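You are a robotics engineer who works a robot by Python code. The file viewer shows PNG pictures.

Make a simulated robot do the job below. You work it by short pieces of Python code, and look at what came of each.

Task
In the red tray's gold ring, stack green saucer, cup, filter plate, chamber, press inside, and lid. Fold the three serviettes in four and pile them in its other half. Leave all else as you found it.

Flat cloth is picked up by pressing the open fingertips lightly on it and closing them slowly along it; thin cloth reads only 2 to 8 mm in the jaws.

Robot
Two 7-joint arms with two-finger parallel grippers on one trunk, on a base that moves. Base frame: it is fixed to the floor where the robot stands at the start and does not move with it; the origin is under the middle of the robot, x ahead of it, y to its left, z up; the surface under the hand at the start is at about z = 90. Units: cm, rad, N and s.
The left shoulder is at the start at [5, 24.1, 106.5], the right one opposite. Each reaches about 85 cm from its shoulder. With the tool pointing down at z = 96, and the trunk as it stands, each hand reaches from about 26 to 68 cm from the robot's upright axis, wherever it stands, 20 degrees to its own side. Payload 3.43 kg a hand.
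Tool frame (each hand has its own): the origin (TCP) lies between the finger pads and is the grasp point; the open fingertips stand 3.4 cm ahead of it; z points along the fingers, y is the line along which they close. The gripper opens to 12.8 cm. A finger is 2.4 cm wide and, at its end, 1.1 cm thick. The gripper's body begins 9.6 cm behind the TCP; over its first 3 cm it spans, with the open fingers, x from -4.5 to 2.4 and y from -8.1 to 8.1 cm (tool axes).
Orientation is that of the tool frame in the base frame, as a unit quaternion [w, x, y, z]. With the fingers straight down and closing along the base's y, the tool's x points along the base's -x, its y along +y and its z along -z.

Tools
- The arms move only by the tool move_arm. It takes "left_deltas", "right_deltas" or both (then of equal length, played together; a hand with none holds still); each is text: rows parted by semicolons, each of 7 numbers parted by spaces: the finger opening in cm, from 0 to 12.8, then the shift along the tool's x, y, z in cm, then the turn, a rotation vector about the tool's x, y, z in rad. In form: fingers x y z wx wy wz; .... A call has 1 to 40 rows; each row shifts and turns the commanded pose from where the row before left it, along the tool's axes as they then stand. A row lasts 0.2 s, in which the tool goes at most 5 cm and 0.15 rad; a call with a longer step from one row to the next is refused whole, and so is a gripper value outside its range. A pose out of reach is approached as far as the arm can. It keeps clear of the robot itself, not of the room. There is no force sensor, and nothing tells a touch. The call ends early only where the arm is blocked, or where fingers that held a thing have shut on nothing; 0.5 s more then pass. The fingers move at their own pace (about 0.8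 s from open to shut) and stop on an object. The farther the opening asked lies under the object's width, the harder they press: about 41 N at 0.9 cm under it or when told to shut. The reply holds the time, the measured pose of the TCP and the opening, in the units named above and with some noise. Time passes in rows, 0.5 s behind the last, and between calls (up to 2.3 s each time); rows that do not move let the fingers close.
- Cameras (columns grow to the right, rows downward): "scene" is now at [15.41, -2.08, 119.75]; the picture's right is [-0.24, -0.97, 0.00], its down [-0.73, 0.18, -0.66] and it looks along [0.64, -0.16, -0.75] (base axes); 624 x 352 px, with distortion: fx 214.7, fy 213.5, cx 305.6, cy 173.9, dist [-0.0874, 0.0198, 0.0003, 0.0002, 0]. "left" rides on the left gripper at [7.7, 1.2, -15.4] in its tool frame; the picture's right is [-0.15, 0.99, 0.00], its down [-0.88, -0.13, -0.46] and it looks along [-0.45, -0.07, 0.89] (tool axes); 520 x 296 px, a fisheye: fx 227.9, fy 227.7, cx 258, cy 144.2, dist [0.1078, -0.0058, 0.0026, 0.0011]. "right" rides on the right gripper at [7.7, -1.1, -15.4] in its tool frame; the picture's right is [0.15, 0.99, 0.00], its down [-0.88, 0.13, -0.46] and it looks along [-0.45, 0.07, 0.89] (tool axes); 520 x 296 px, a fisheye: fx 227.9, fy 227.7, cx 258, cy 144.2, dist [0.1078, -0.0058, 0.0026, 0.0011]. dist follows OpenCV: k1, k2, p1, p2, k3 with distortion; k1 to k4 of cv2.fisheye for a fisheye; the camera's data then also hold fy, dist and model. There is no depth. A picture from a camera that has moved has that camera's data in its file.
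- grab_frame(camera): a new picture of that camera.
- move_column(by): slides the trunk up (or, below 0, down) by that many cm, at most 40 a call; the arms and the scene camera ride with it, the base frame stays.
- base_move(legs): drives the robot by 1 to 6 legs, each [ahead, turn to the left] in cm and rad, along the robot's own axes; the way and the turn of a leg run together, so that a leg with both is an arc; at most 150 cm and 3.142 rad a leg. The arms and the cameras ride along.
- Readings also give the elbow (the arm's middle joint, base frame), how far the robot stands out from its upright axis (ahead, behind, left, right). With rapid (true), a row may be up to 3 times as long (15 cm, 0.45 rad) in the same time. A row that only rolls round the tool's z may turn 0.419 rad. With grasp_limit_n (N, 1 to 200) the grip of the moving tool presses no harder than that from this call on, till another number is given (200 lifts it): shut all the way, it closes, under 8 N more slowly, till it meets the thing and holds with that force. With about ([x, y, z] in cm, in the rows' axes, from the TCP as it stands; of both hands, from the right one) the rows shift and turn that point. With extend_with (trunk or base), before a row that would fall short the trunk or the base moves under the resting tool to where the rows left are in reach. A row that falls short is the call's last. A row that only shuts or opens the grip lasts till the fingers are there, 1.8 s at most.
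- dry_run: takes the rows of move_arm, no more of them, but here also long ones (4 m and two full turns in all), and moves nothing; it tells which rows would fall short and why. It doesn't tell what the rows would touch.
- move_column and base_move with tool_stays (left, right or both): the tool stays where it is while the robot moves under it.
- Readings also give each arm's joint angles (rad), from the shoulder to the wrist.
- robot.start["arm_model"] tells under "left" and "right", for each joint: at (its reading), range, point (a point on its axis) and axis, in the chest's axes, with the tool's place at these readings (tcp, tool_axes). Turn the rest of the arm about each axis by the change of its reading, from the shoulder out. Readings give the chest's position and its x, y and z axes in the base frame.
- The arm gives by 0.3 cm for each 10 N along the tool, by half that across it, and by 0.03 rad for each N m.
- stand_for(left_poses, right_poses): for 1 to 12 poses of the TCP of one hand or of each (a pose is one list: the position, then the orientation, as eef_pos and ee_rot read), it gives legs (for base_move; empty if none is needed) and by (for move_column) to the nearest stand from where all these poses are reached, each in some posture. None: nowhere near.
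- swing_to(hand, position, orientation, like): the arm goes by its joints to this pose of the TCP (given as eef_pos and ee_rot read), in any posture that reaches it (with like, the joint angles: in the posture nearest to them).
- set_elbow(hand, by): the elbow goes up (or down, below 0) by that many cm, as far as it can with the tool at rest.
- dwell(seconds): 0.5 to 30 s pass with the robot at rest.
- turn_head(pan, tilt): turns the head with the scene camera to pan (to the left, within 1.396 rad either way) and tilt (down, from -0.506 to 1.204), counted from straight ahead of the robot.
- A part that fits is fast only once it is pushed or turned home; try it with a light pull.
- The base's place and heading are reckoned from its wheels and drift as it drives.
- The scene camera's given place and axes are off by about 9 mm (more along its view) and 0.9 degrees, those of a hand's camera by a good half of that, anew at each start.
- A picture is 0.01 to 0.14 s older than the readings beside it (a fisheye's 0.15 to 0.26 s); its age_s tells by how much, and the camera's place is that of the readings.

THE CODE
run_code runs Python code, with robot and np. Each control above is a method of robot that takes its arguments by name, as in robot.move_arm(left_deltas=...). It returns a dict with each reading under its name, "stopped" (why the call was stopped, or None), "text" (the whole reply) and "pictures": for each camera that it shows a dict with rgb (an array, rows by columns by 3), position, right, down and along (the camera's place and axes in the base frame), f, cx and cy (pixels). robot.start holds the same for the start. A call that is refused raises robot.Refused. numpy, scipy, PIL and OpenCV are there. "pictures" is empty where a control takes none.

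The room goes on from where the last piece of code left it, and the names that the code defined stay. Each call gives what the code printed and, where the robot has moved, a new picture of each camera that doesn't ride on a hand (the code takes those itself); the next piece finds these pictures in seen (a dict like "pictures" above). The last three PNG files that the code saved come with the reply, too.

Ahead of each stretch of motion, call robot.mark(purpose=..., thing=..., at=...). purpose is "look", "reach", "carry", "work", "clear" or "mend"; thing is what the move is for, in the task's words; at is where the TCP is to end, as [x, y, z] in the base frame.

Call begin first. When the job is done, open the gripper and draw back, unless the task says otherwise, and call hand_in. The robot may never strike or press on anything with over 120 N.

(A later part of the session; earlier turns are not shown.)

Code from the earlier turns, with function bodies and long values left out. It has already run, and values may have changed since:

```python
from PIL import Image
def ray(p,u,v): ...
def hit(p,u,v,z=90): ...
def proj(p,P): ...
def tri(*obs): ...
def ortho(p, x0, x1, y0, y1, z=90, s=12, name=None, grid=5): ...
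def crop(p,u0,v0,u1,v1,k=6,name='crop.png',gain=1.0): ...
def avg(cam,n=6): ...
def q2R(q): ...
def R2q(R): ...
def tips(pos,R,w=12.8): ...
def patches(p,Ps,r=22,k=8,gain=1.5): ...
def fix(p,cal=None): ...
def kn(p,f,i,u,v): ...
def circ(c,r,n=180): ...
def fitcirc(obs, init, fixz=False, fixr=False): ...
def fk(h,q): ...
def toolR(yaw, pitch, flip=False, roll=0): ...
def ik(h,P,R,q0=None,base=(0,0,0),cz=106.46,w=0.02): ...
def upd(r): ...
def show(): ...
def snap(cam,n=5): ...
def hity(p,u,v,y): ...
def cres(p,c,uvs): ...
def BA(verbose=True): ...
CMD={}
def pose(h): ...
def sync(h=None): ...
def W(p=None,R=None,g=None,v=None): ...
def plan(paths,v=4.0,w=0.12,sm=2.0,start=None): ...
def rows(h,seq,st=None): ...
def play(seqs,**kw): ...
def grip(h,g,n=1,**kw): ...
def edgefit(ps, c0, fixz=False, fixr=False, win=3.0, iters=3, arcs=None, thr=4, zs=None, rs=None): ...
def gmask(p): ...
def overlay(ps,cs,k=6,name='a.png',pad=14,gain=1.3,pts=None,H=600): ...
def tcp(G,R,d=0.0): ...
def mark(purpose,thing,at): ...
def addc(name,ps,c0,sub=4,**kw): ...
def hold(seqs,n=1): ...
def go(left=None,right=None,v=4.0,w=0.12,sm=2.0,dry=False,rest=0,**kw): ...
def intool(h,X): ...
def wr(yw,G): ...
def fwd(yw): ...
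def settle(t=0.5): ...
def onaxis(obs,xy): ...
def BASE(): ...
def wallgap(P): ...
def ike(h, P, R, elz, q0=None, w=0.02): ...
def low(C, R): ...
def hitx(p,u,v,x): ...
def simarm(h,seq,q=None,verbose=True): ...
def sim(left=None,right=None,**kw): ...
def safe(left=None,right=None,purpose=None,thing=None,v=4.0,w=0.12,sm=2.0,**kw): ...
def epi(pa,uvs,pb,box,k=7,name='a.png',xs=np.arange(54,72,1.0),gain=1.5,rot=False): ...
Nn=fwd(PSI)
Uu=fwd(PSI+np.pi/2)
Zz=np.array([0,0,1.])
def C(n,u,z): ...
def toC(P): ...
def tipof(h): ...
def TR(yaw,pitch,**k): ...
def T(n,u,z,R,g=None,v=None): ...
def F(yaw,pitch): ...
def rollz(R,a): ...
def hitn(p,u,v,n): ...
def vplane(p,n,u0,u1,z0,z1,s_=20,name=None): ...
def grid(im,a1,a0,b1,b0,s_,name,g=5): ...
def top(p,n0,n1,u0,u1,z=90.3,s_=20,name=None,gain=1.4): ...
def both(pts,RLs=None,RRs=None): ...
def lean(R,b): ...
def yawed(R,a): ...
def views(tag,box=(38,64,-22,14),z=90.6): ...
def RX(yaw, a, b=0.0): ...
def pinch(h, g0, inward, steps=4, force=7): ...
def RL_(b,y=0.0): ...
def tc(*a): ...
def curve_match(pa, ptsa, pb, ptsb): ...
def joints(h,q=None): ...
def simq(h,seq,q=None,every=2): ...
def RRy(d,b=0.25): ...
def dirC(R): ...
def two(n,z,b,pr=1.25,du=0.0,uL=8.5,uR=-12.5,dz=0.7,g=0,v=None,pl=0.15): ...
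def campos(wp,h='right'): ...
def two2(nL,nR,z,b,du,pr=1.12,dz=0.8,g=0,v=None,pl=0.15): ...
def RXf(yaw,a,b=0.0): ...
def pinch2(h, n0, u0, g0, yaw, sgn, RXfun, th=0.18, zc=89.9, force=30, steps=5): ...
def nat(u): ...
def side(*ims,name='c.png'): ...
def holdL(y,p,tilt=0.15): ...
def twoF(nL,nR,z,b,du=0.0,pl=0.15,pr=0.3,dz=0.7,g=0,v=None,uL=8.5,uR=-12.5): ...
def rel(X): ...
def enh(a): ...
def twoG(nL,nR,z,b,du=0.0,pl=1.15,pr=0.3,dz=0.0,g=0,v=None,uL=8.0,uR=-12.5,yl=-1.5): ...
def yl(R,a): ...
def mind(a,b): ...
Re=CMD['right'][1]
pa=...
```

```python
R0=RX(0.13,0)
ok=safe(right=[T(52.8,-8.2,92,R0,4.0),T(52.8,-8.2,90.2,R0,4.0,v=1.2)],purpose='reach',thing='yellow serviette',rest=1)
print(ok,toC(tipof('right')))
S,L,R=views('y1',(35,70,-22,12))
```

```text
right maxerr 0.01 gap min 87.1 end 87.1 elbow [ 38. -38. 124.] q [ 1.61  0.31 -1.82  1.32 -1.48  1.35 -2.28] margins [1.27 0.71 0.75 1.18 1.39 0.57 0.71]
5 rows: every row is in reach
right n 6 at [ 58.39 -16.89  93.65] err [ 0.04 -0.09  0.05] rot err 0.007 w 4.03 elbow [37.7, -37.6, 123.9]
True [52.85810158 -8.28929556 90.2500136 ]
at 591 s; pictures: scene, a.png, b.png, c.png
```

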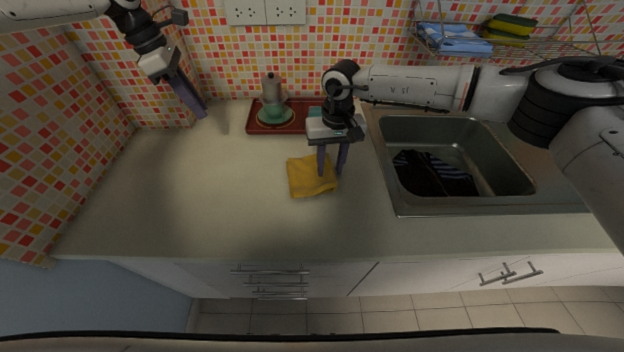

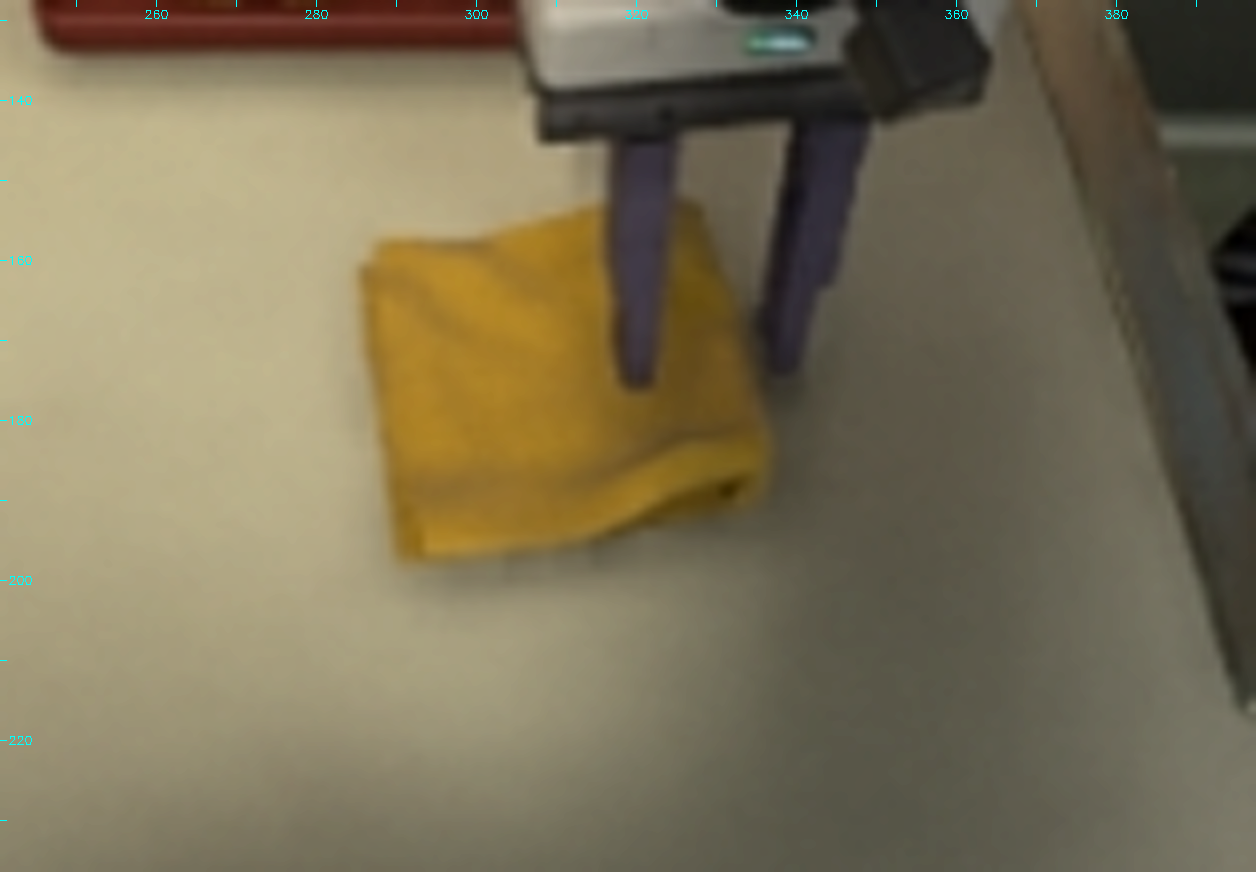

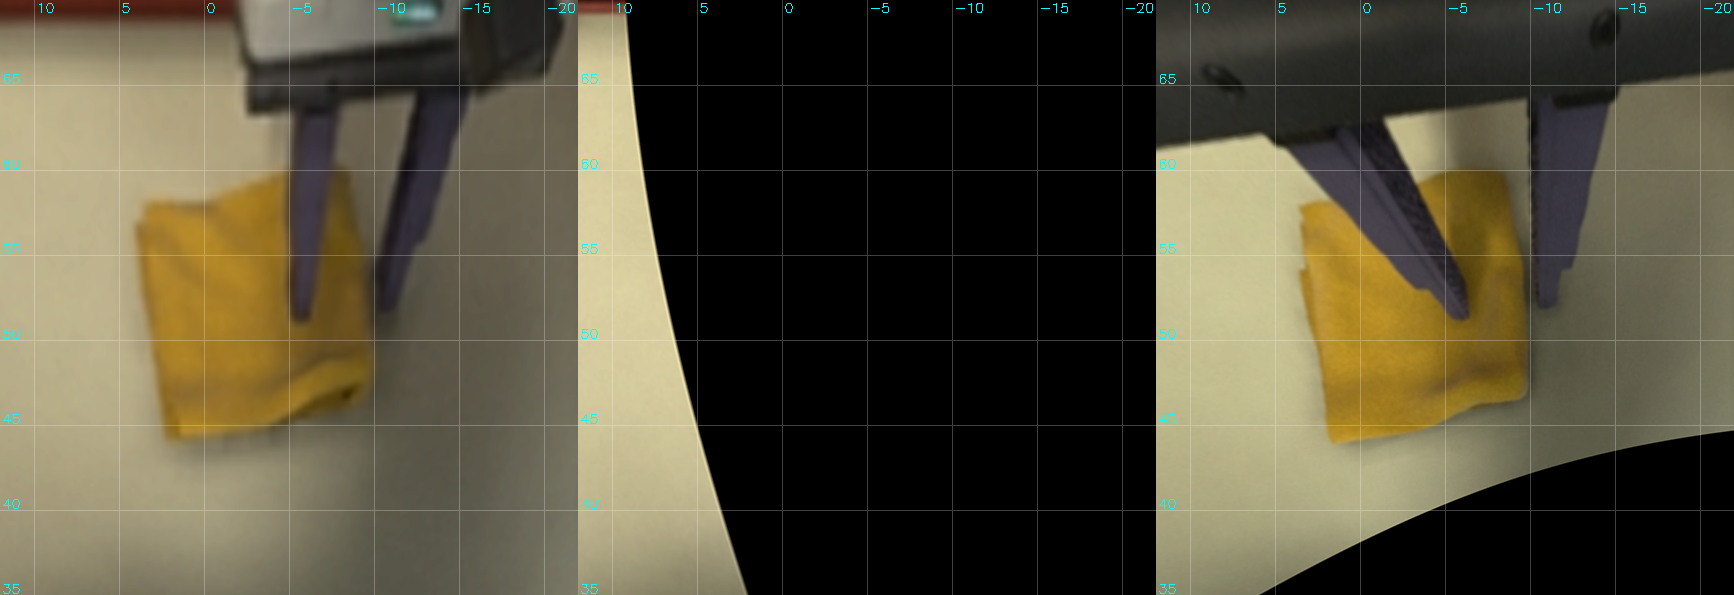

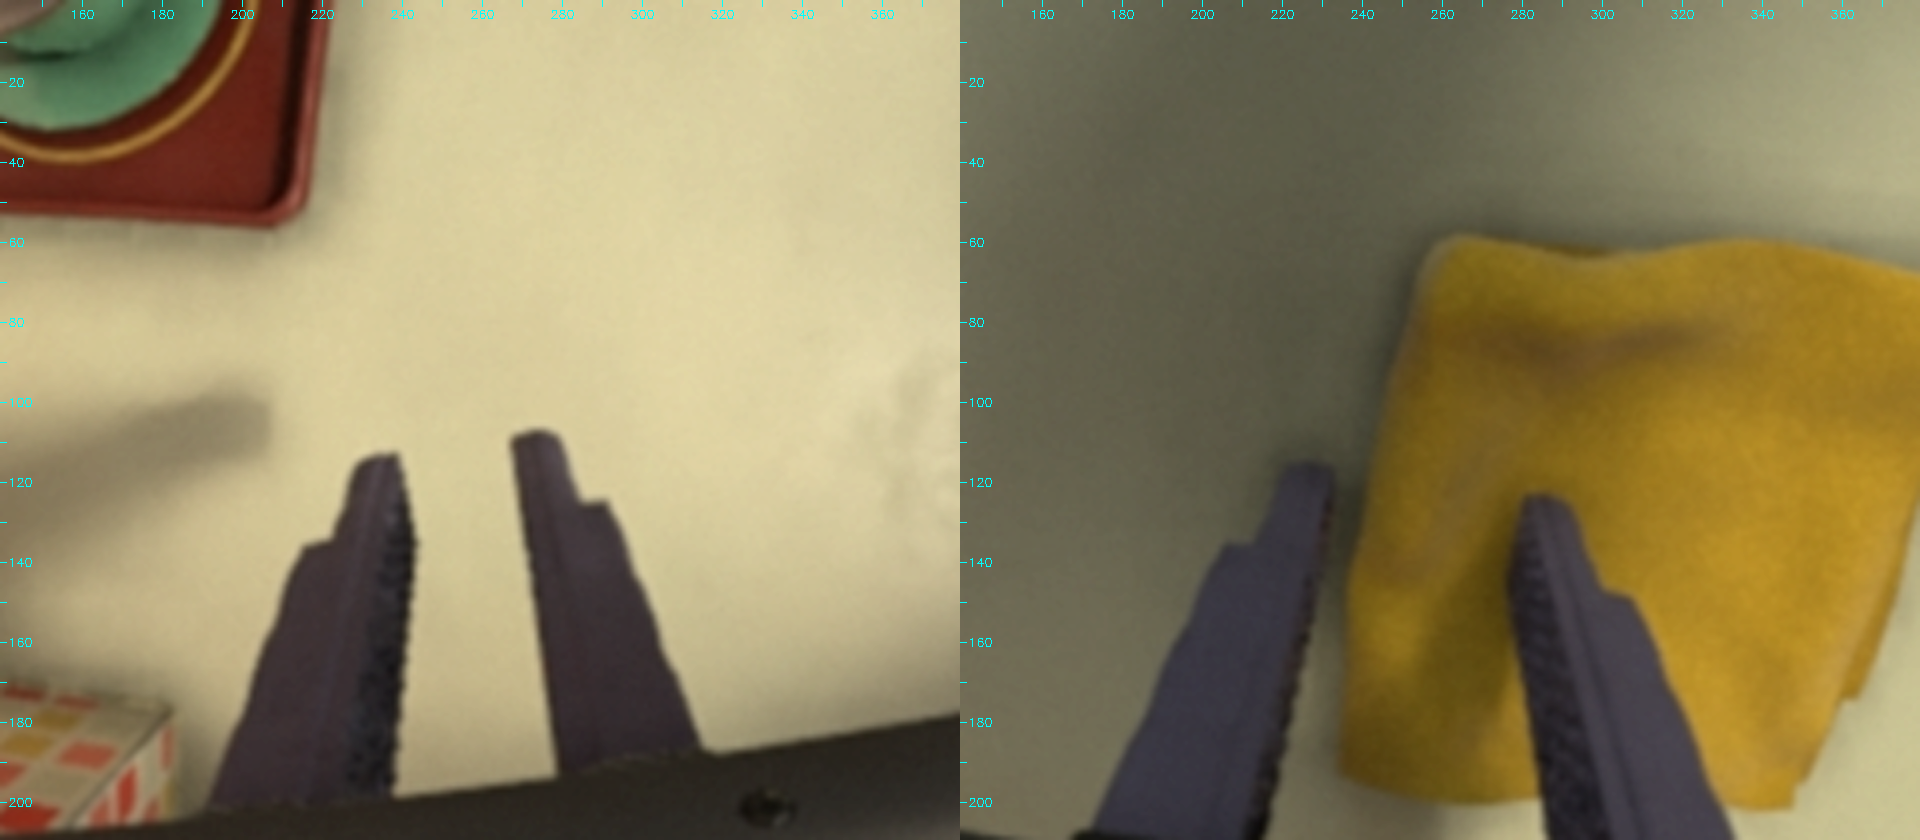

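```python
inw=np.cos(0.13)*Uu-np.sin(0.13)*Nn
mark('reach','yellow serviette',CMD['right'][0]+inw*1.75)
p,Rr,g=CMD['right'];CMD['right']=(p-0.05*Zz,Rr,g)
r=pinch('right',4.0,inw,steps=4,force=22)
print(toC(tipof('right')))
S,L,R=views('y2',(35,70,-22,12))
```

```text
right n 8 at [ 58.42 -15.2   93.69] err [ 0.06 -0.15  0.14] rot err 0.007 w 0.27 elbow [38.1, -36.4, 123.8]
[52.66204975 -6.61043771 90.2900136 ]
at 593 s; pictures: scene, a.png, b.png, c.png
```

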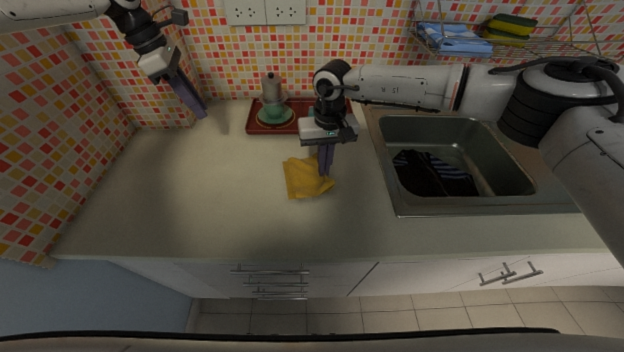

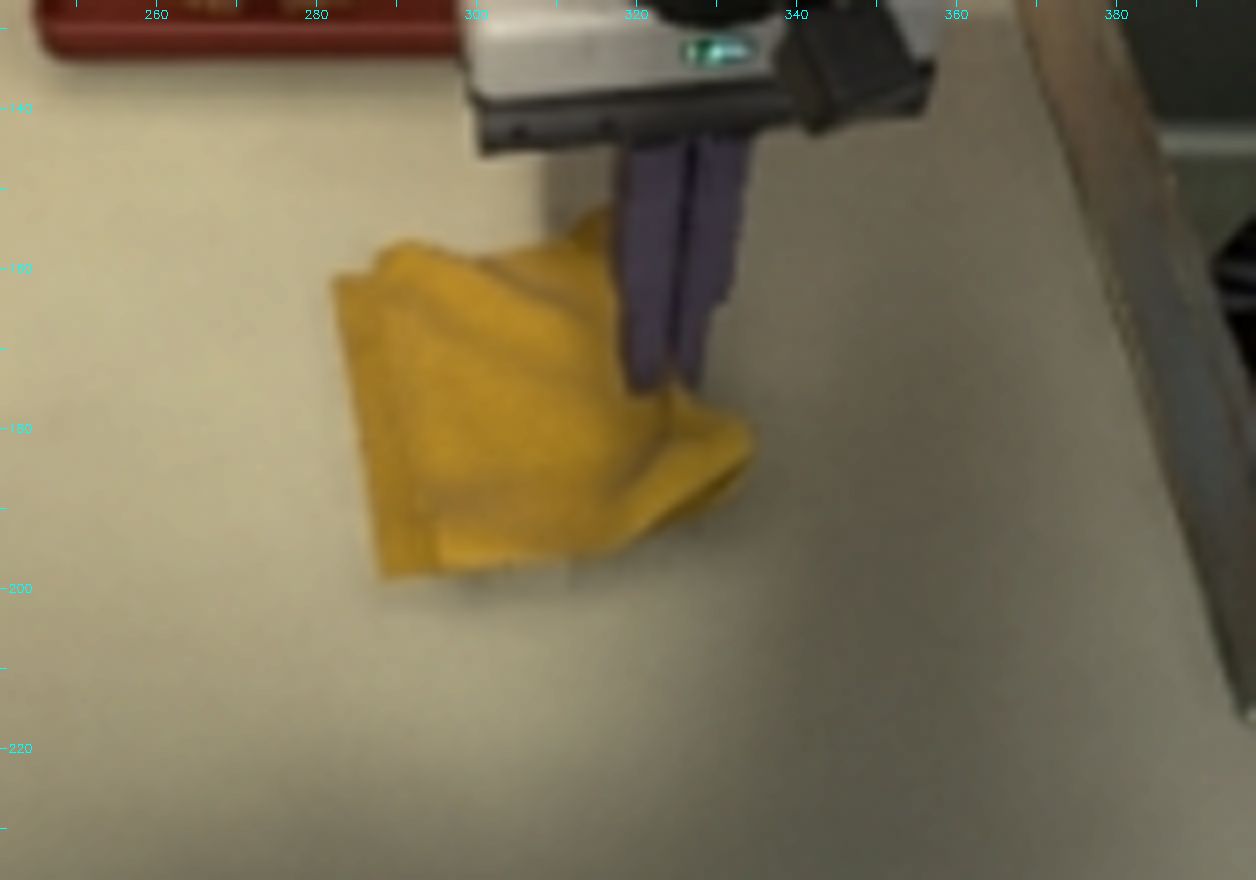

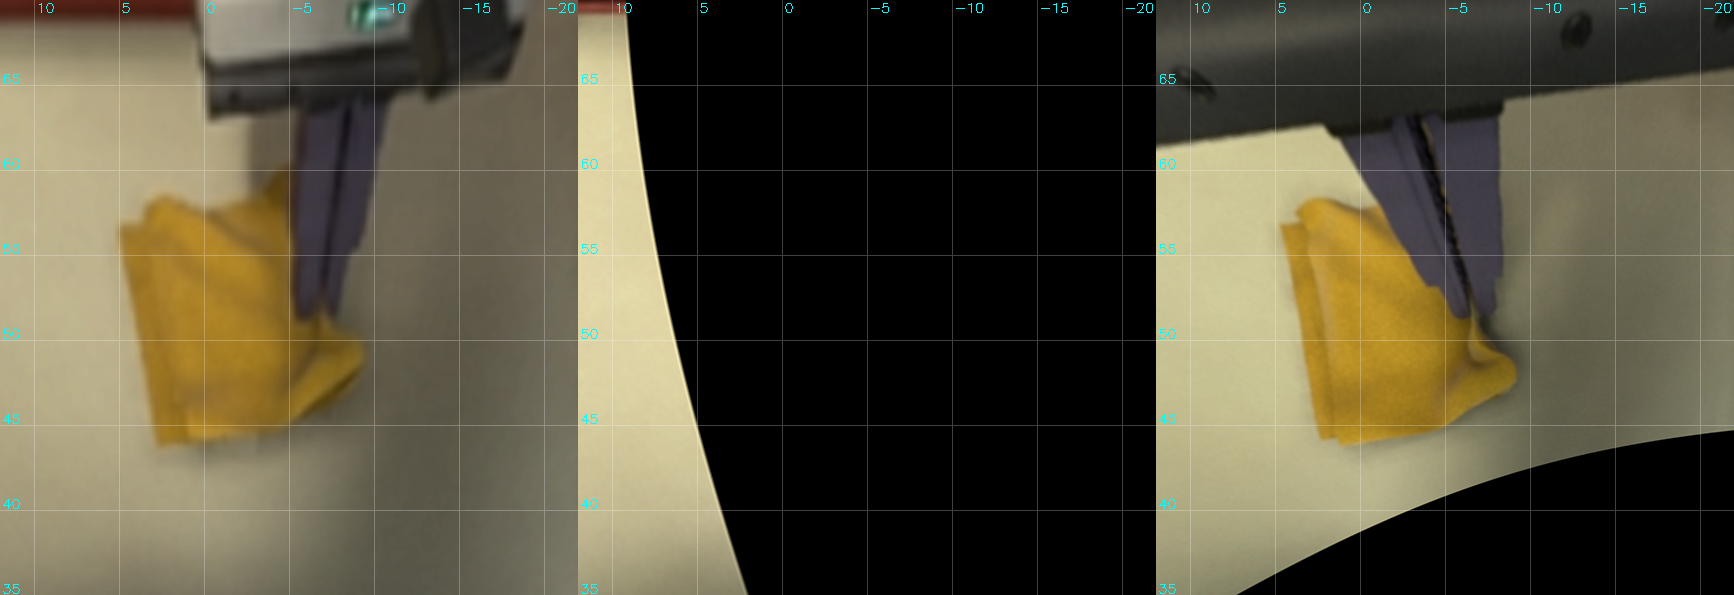

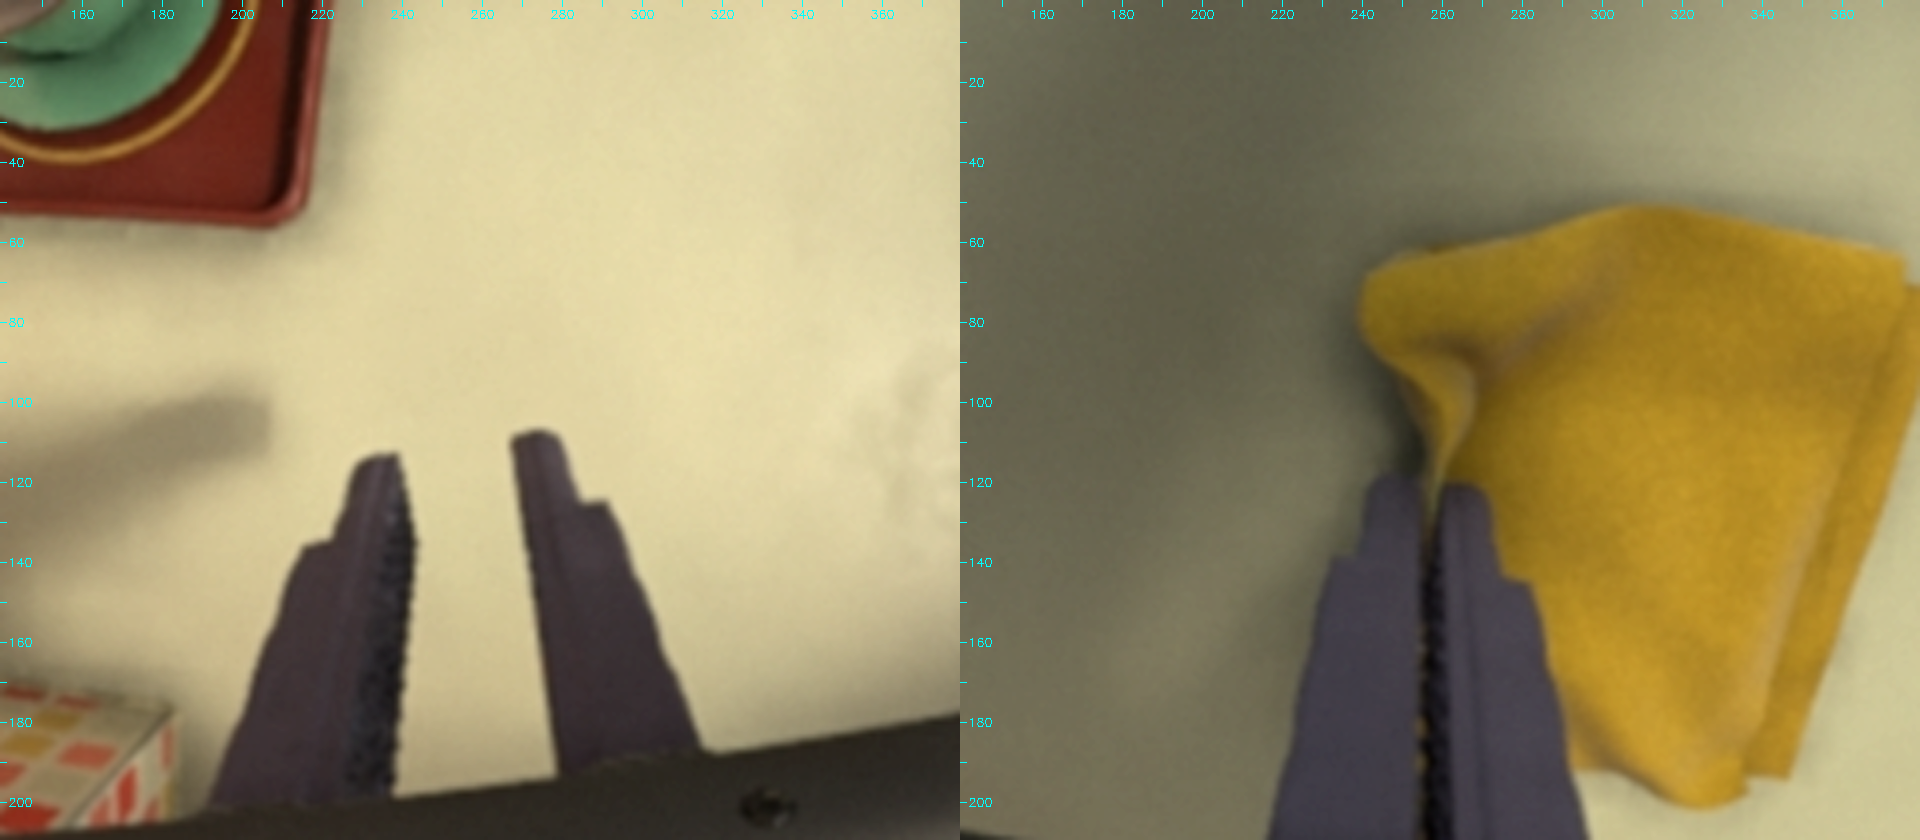

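```python
ok=safe(right=[T(52.6,-6.2,93,R0,0,v=1.5),T(52.4,-4.5,97.5,R0,0,v=2.0)],purpose='carry',thing='yellow serviette',rest=1)
print(ok,toC(tipof('right')))
S,L,R=views('y3',(35,70,-22,12))
```

```text
right maxerr 0.02 gap min 84.6 end 84.6 elbow [ 38. -35. 127.] q [ 1.72  0.22 -1.76  1.28 -1.38  1.46 -2.24] margins [1.24 0.63 0.74 1.21 1.4  0.54 0.75]
7 rows: every row is in reach
right n 8 at [ 58.44 -13.15 101.  ] err [-0.01 -0.07  0.1 ] rot err 0.007 w 0.27 elbow [38.2, -35.2, 127.3]
True [52.40799181 -4.5761431  97.6000136 ]
at 595 s; pictures: scene, a.png, b.png, c.png
```

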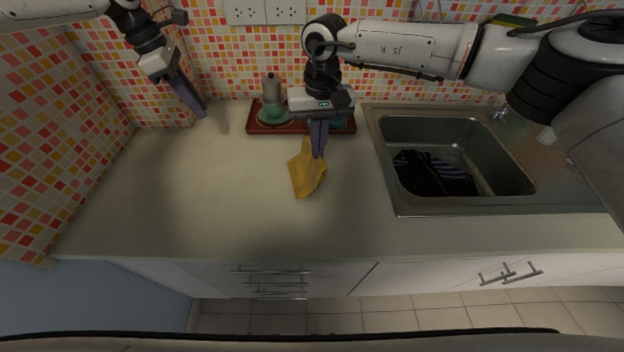

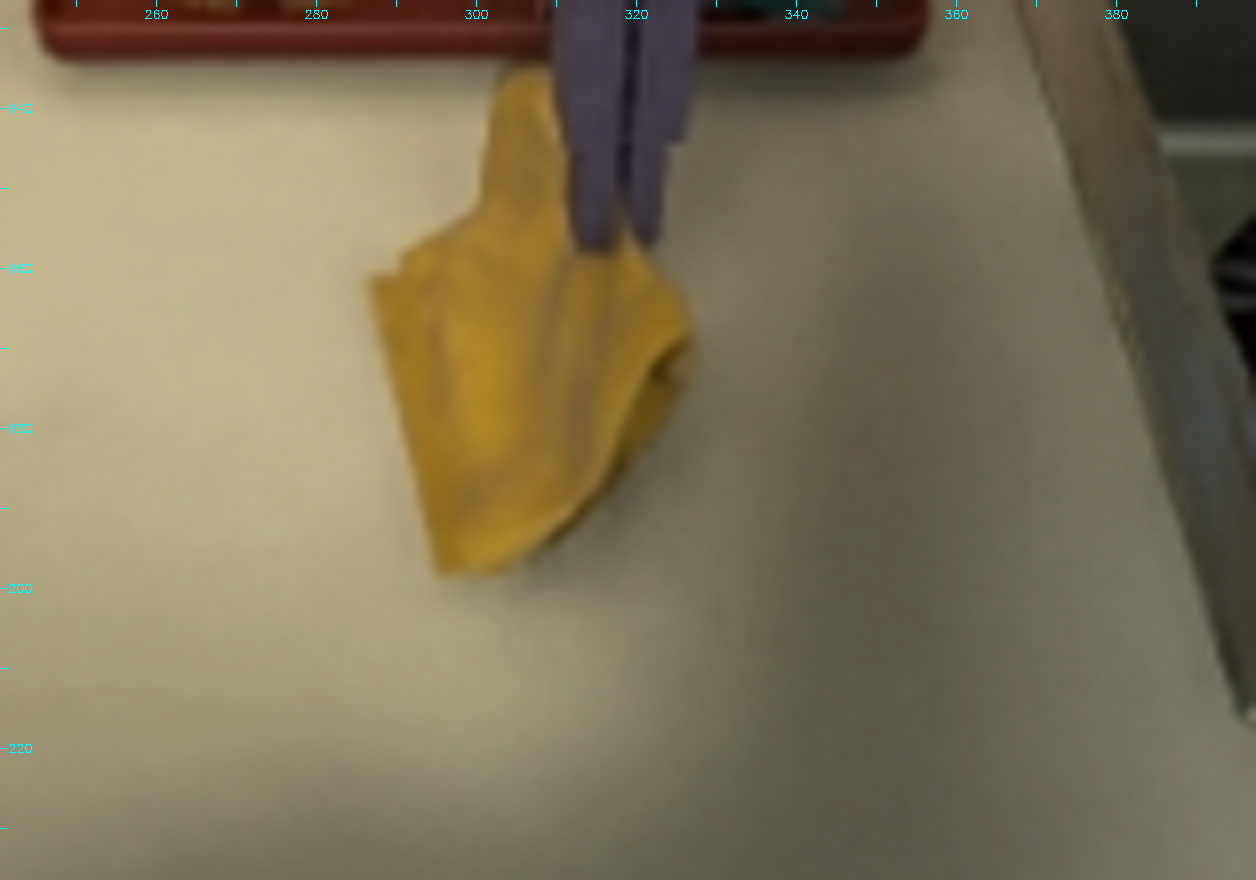

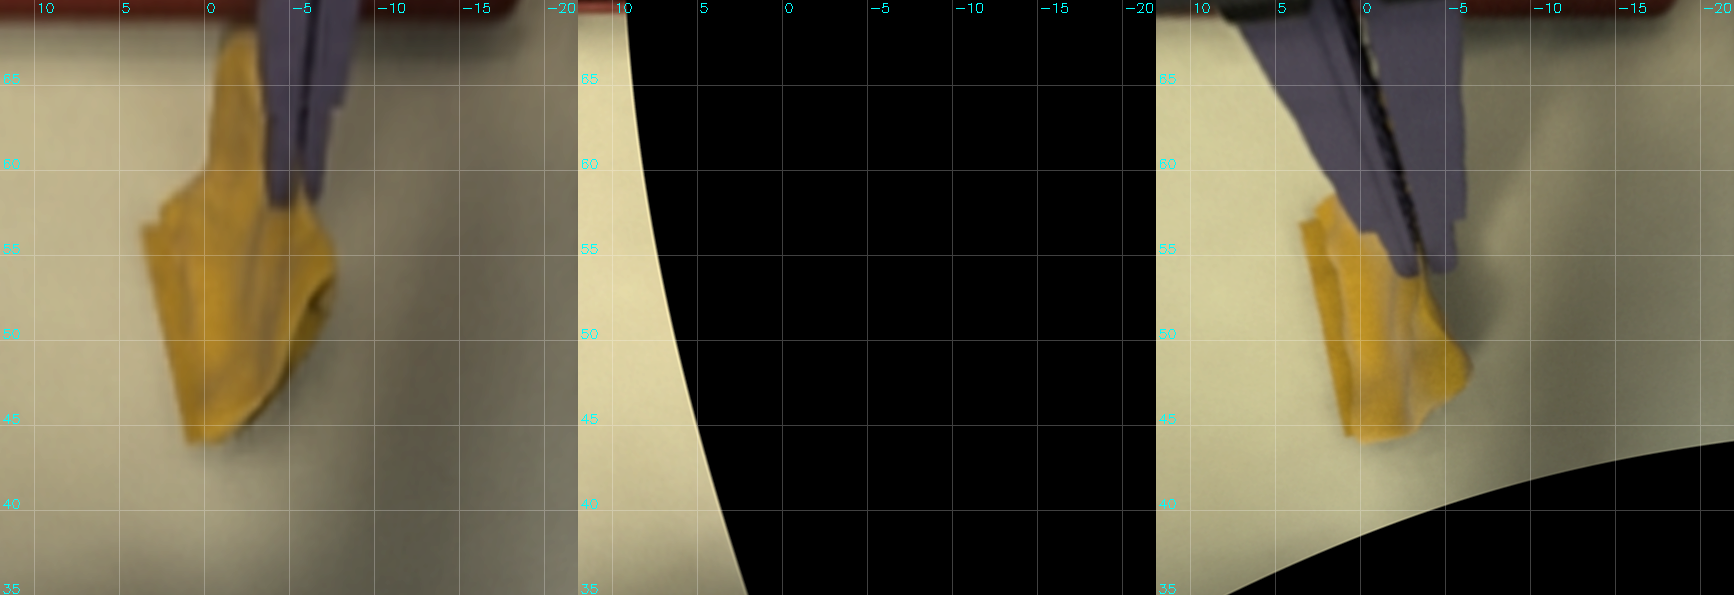

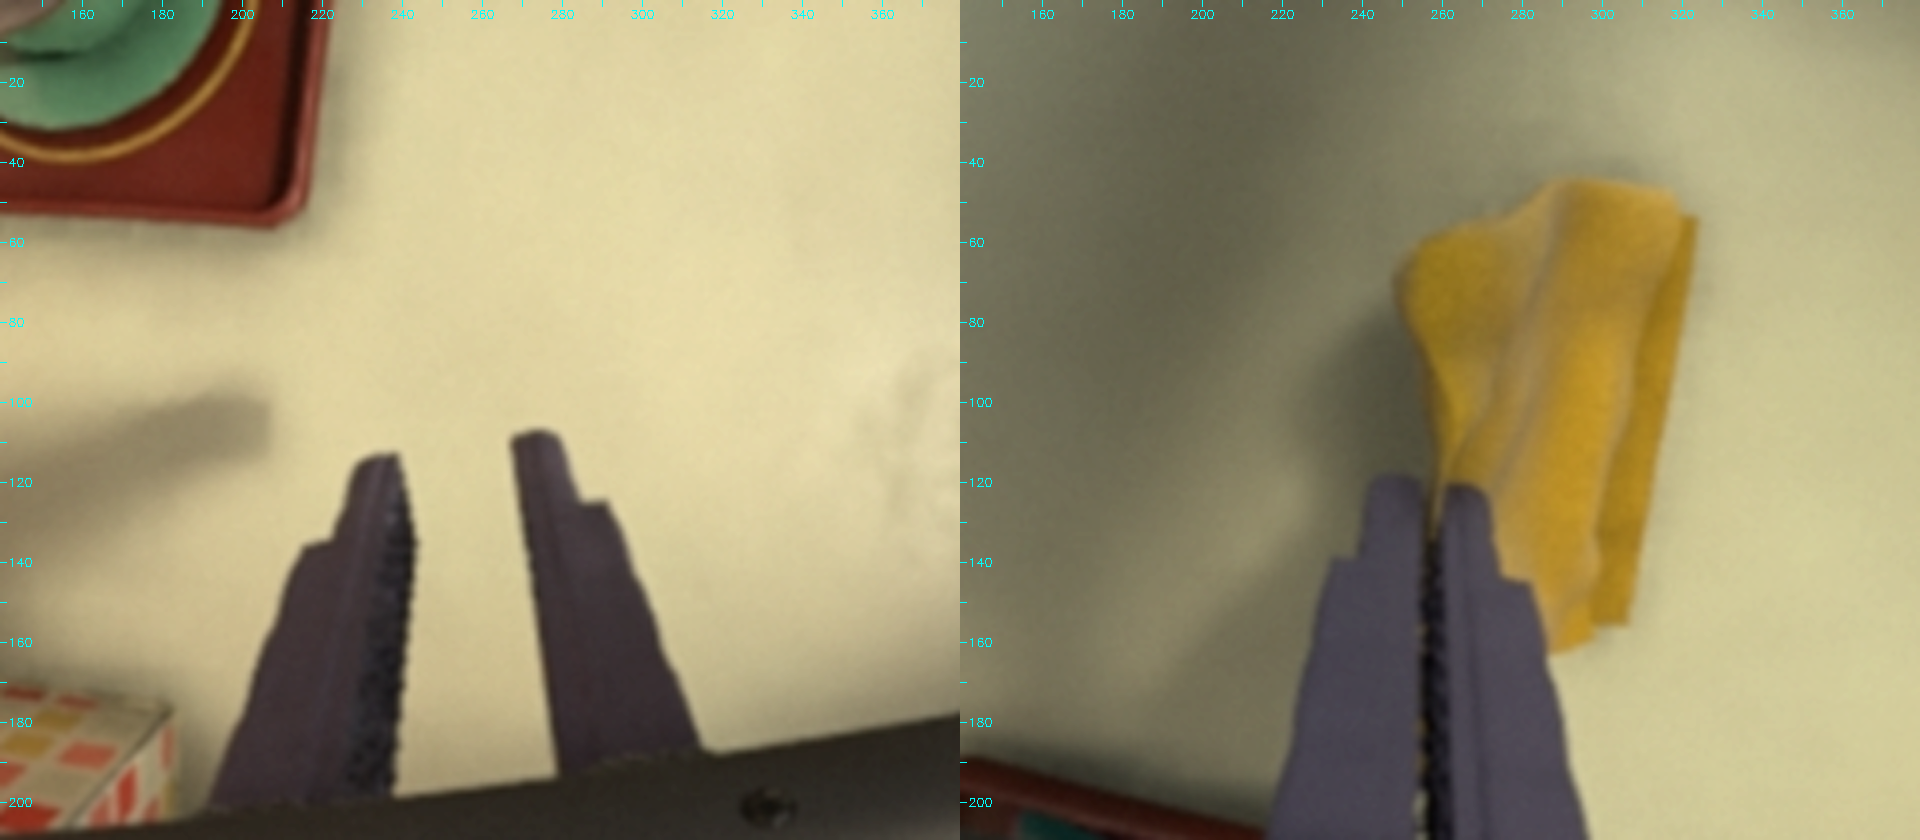

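```python
path=[T(52.3,-4.5,103.5,R0,0,v=2.5),T(54,-7,106.5,RL_(0.1,1.0),0,v=3),T(62,-9.3,107.5,RL_(0.45,0.25),0,v=3),T(68,-9.3,108,RL_(0.7),0,v=3)]
path2=[T(78,-9.1,108,RL_(0.98),0),T(84.4,-8.9,106.8,RL_(1.1),0),T(84.1,-8.9,104.6,RL_(1.1),0),T(80,-8.9,100.3,RL_(0.88),0),T(74.8,-8.9,96.8,RL_(0.58),0),T(73.2,-8.9,94.7,RL_(0.55),0)]
print(sim(None,path+path2))
_=simq('right',plan({'right':path+path2})['right'],every=3)
go(right=path+path2,dry=True);
```

```text
right maxerr 0.03 gap min 81.5 end 82.5 elbow [ 39. -33. 124.] q [ 1.62  0.16 -1.89  0.92 -1.78  0.97 -0.66] margins [1.05 0.52 0.58 0.83 0.56 0.45 0.76]
True
0 [ 1.73  0.23 -1.75  1.28 -1.38  1.48 -2.24] el [ 35. -29. 128.] clear 35.2 err 0.0
3 [ 1.81  0.23 -1.7   1.26 -1.32  1.56 -2.19] el [ 35. -29. 130.] clear 40.1 err 0.0
6 [ 1.84  0.29 -1.7   1.28 -1.3   1.54 -1.88] el [ 34. -31. 131.] clear 40.9 err 0.0
9 [ 1.87  0.36 -1.71  1.33 -1.3   1.48 -1.56] el [ 33. -33. 132.] clear 41.6 err 0.0
12 [ 1.89  0.42 -1.74  1.4  -1.4   1.33 -1.22] el [ 33. -35. 132.] clear 41.9 err 0.0
15 [ 1.91  0.45 -1.8   1.46 -1.55  1.21 -0.84] el [ 32. -36. 132.] clear 41.9 err 0.0
18 [ 1.91  0.38 -1.88  1.45 -1.84  1.1  -0.42] el [ 33. -34. 132.] clear 39.0 err 0.0
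21 [ 1.77  0.23 -1.96  1.14 -2.22  0.84 -0.24] el [ 35. -30. 128.] clear 32.5 err 0.0
24 [ 1.64  0.13 -1.98  0.89 -2.21  0.72 -0.31] el [ 36. -26. 124.] clear 27.3 err 0.0
27 [ 1.63  0.14 -1.89  0.89 -1.82  0.93 -0.64] el [ 36. -27. 124.] clear 28.8 err 0.0
29 [ 1.62  0.16 -1.89  0.92 -1.78  0.97 -0.66] el [ 36. -27. 124.] clear 27.7 err 0.0
30 rows: every row is in reach
at 595 s; pictures: scene
```

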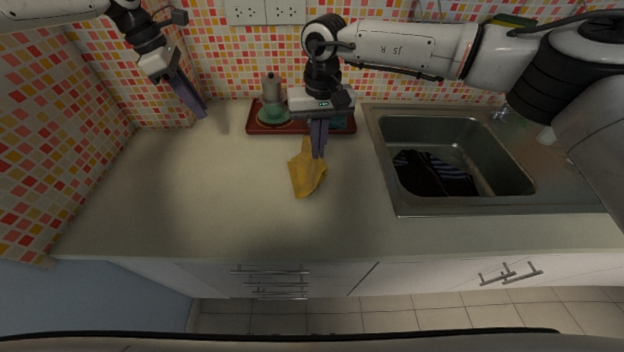

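```python
ok=safe(right=path+[T(78,-9.1,108,RL_(0.98),0,v=3)],purpose='carry',thing='yellow serviette',rest=2)
print(ok,toC(tipof('right')))
S,L,R=snap('scene',6),snap('left',4),snap('right',4)
crop(S,240,50,380,160,10,'a.png',1.4)
Image.fromarray(np.hstack([crop(p,0,0,520,296,2,None,1.4)[:,:1000] for p in (L,R)])).save('c.png')
```

```text
right maxerr 0.02 gap min 84.6 end 85.6 elbow [ 38. -36. 129.] q [ 1.79  0.25 -1.96  1.19 -2.22  0.86 -0.23] margins [1.05 0.63 0.6  1.04 0.64 0.45 0.76]
24 rows: every row is in reach
right n 26 at [ 80.42 -20.64 109.99] err [0.01 0.04 0.1 ] rot err 0.006 w 0.27 elbow [37.6, -35.9, 129.3]
True [ 78.01396733  -9.05434082 108.10558185]
at 600 s; pictures: scene, a.png, c.png
```

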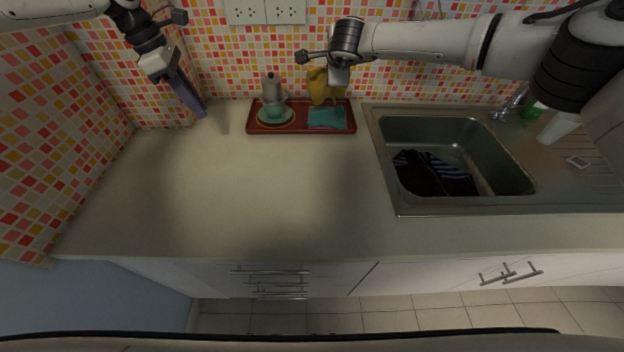

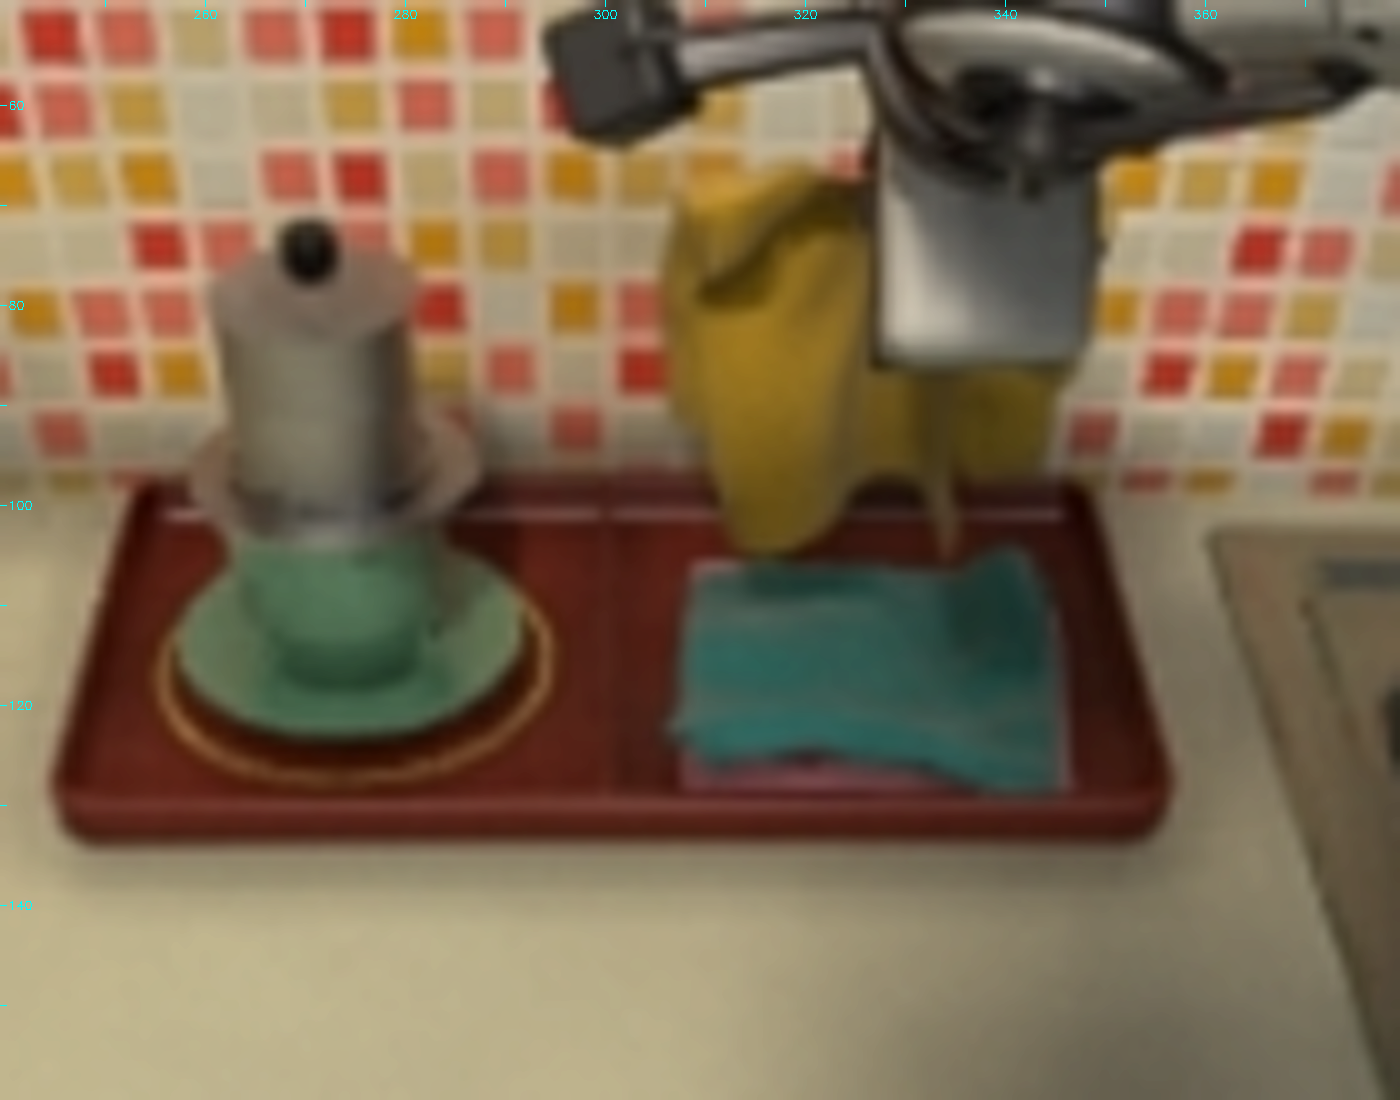

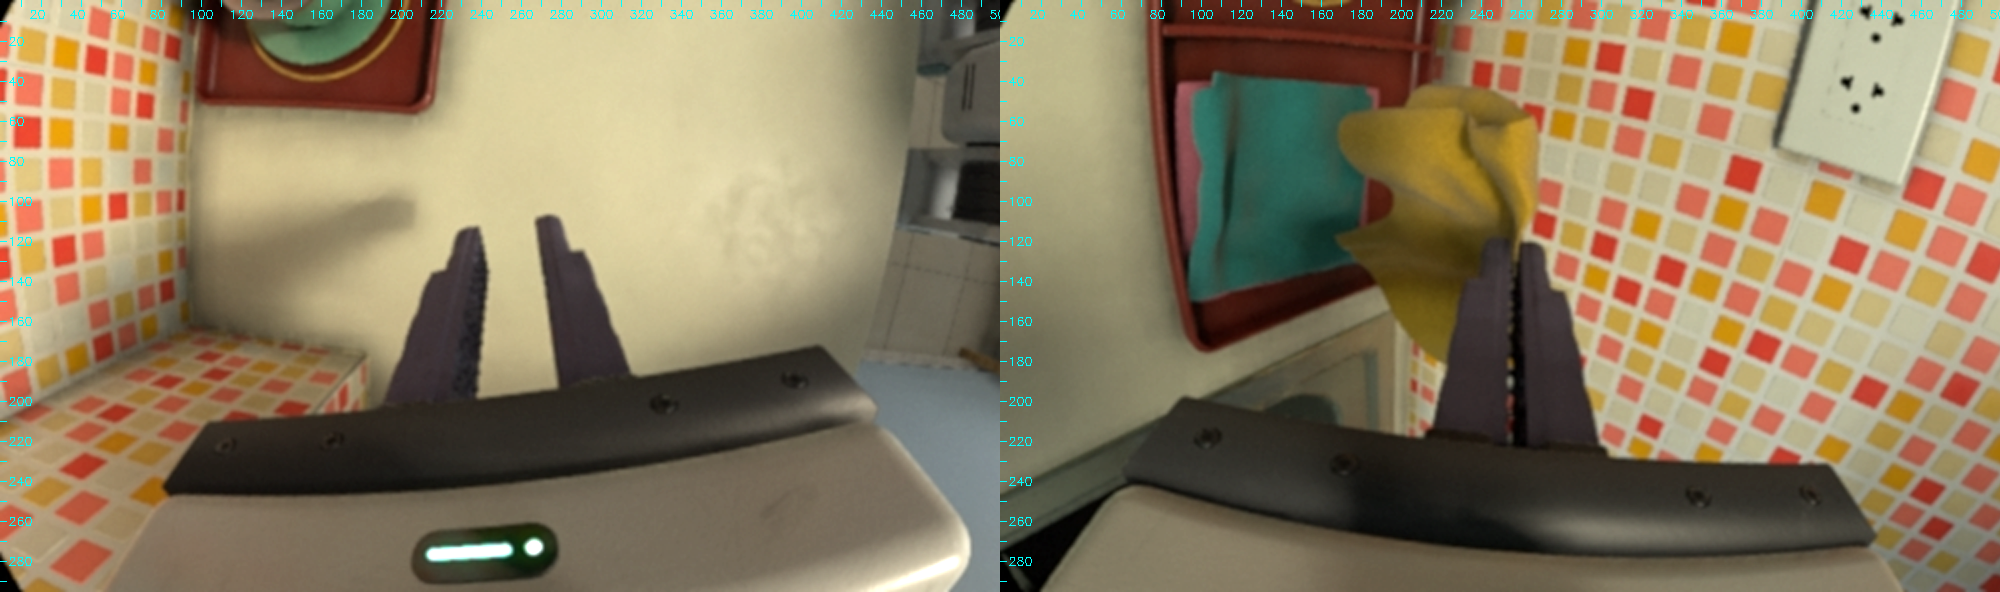

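```python
crop(R,70,20,290,200,6,'c.png',1.5)
crop(S,295,55,360,135,14,'a.png',1.7)
```

```text
at 600 s; pictures: c.png, a.png
```

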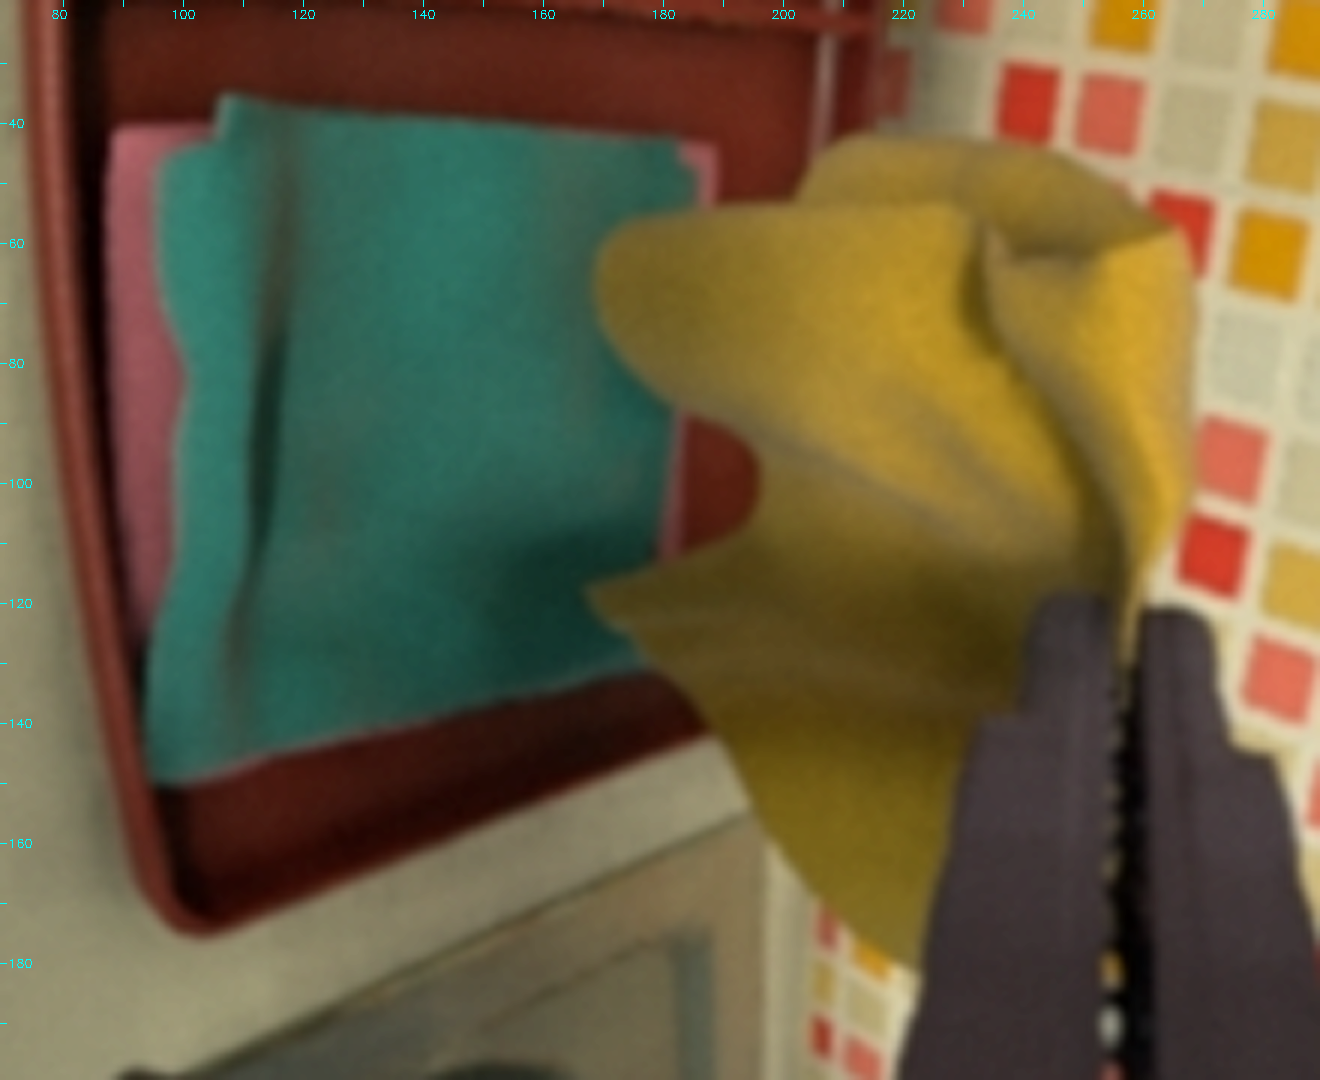

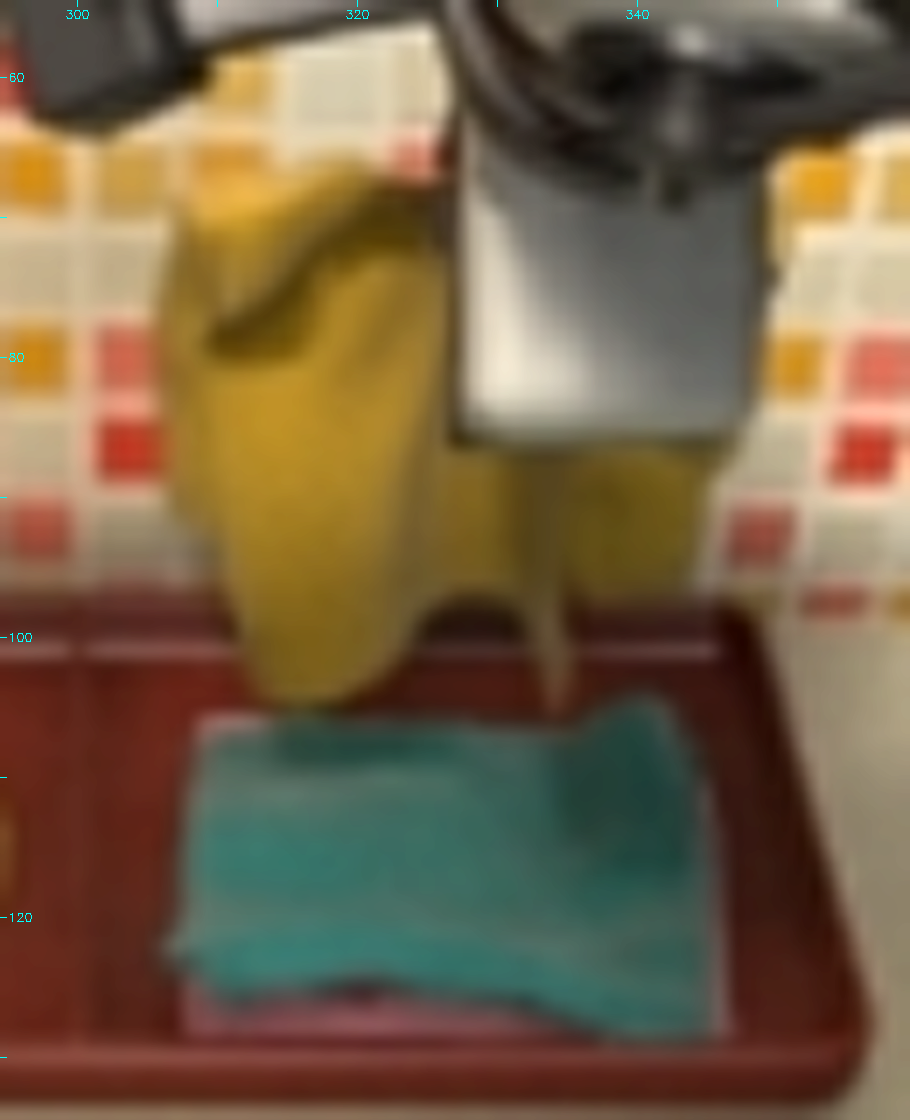

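```python
for nme,a,b in [('wave L',(316.5,105),(169,66)),('corner R',(334,105.5),(167,117)),('gap',(328,97),(196,100)),('top-left corner',(309.5,78.5),(234,57)),('top-left 2',(307,69),(266,58)),('left low',(308,92),(203,52)),('teal far R',(341,104.5),(178,131)),('teal near R',(345,128),(94,150)),('teal near L',(306.5,122),(107,35)),('teal far L',(308.5,106.5),(183,43))]:
    X,e=tri((S,*a),(R,*b));print(nme,toC(X).round(1),e)
```

```text
wave L [78.3 -5.6 95.2] [0.04, 0.04]
corner R [ 77.8 -11.6  95.4] [0.1, 0.1]
gap [81.6 -9.8 96.4] [0.13, 0.13]
top-left corner [ 77.8  -3.1 104.9] [0.01, 0.01]
top-left 2 [ 77.5  -2.4 108.1] [0.19, 0.19]
left low [78.9 -3.  99.8] [0.35, 0.35]
teal far R [ 80.3 -14.5  94.4] [0.22, 0.22]
teal near R [ 69.5 -14.6  92.4] [0.0, 0.0]
teal near L [72.1 -2.2 92.8] [0.01, 0.01]
teal far L [83.2 -3.2 91.4] [0.1, 0.1]
at 600 s; pictures: none, as the robot has not moved
```

```python
u_=-9.0
ok=safe(right=[T(84.0,u_,107.6,RL_(1.1),0,v=2.0),T(84.2,u_,104.3,RL_(1.1),0,v=1.5),T(81,u_,103.5,RL_(1.0),0,v=1.2),T(79,u_,101.6,RL_(0.88),0,v=1.2)],purpose='carry',thing='yellow serviette',rest=1)
print(ok,toC(tipof('right')))
S,L,R=snap('scene',6),snap('left',4),snap('right',4)
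crop(R,70,0,330,220,5,'c.png',1.5)
crop(S,290,60,365,140,13,'a.png',1.7)
```

```text
right maxerr 0.02 gap min 81.1 end 83.2 elbow [ 39. -34. 126.] q [ 1.69  0.18 -1.98  1.   -2.1   0.79 -0.36] margins [1.17 0.51 0.56 0.81 0.51 1.17 2.64]
12 rows: every row is in reach
right n 13 at [ 81.55 -20.76 103.87] err [-0.06 -0.02  0.1 ] rot err 0.006 w 0.27 elbow [38.8, -34.0, 125.7]
True [ 78.94197815  -9.02881645 101.70563653]
at 603 s; pictures: scene, c.png, a.png
```

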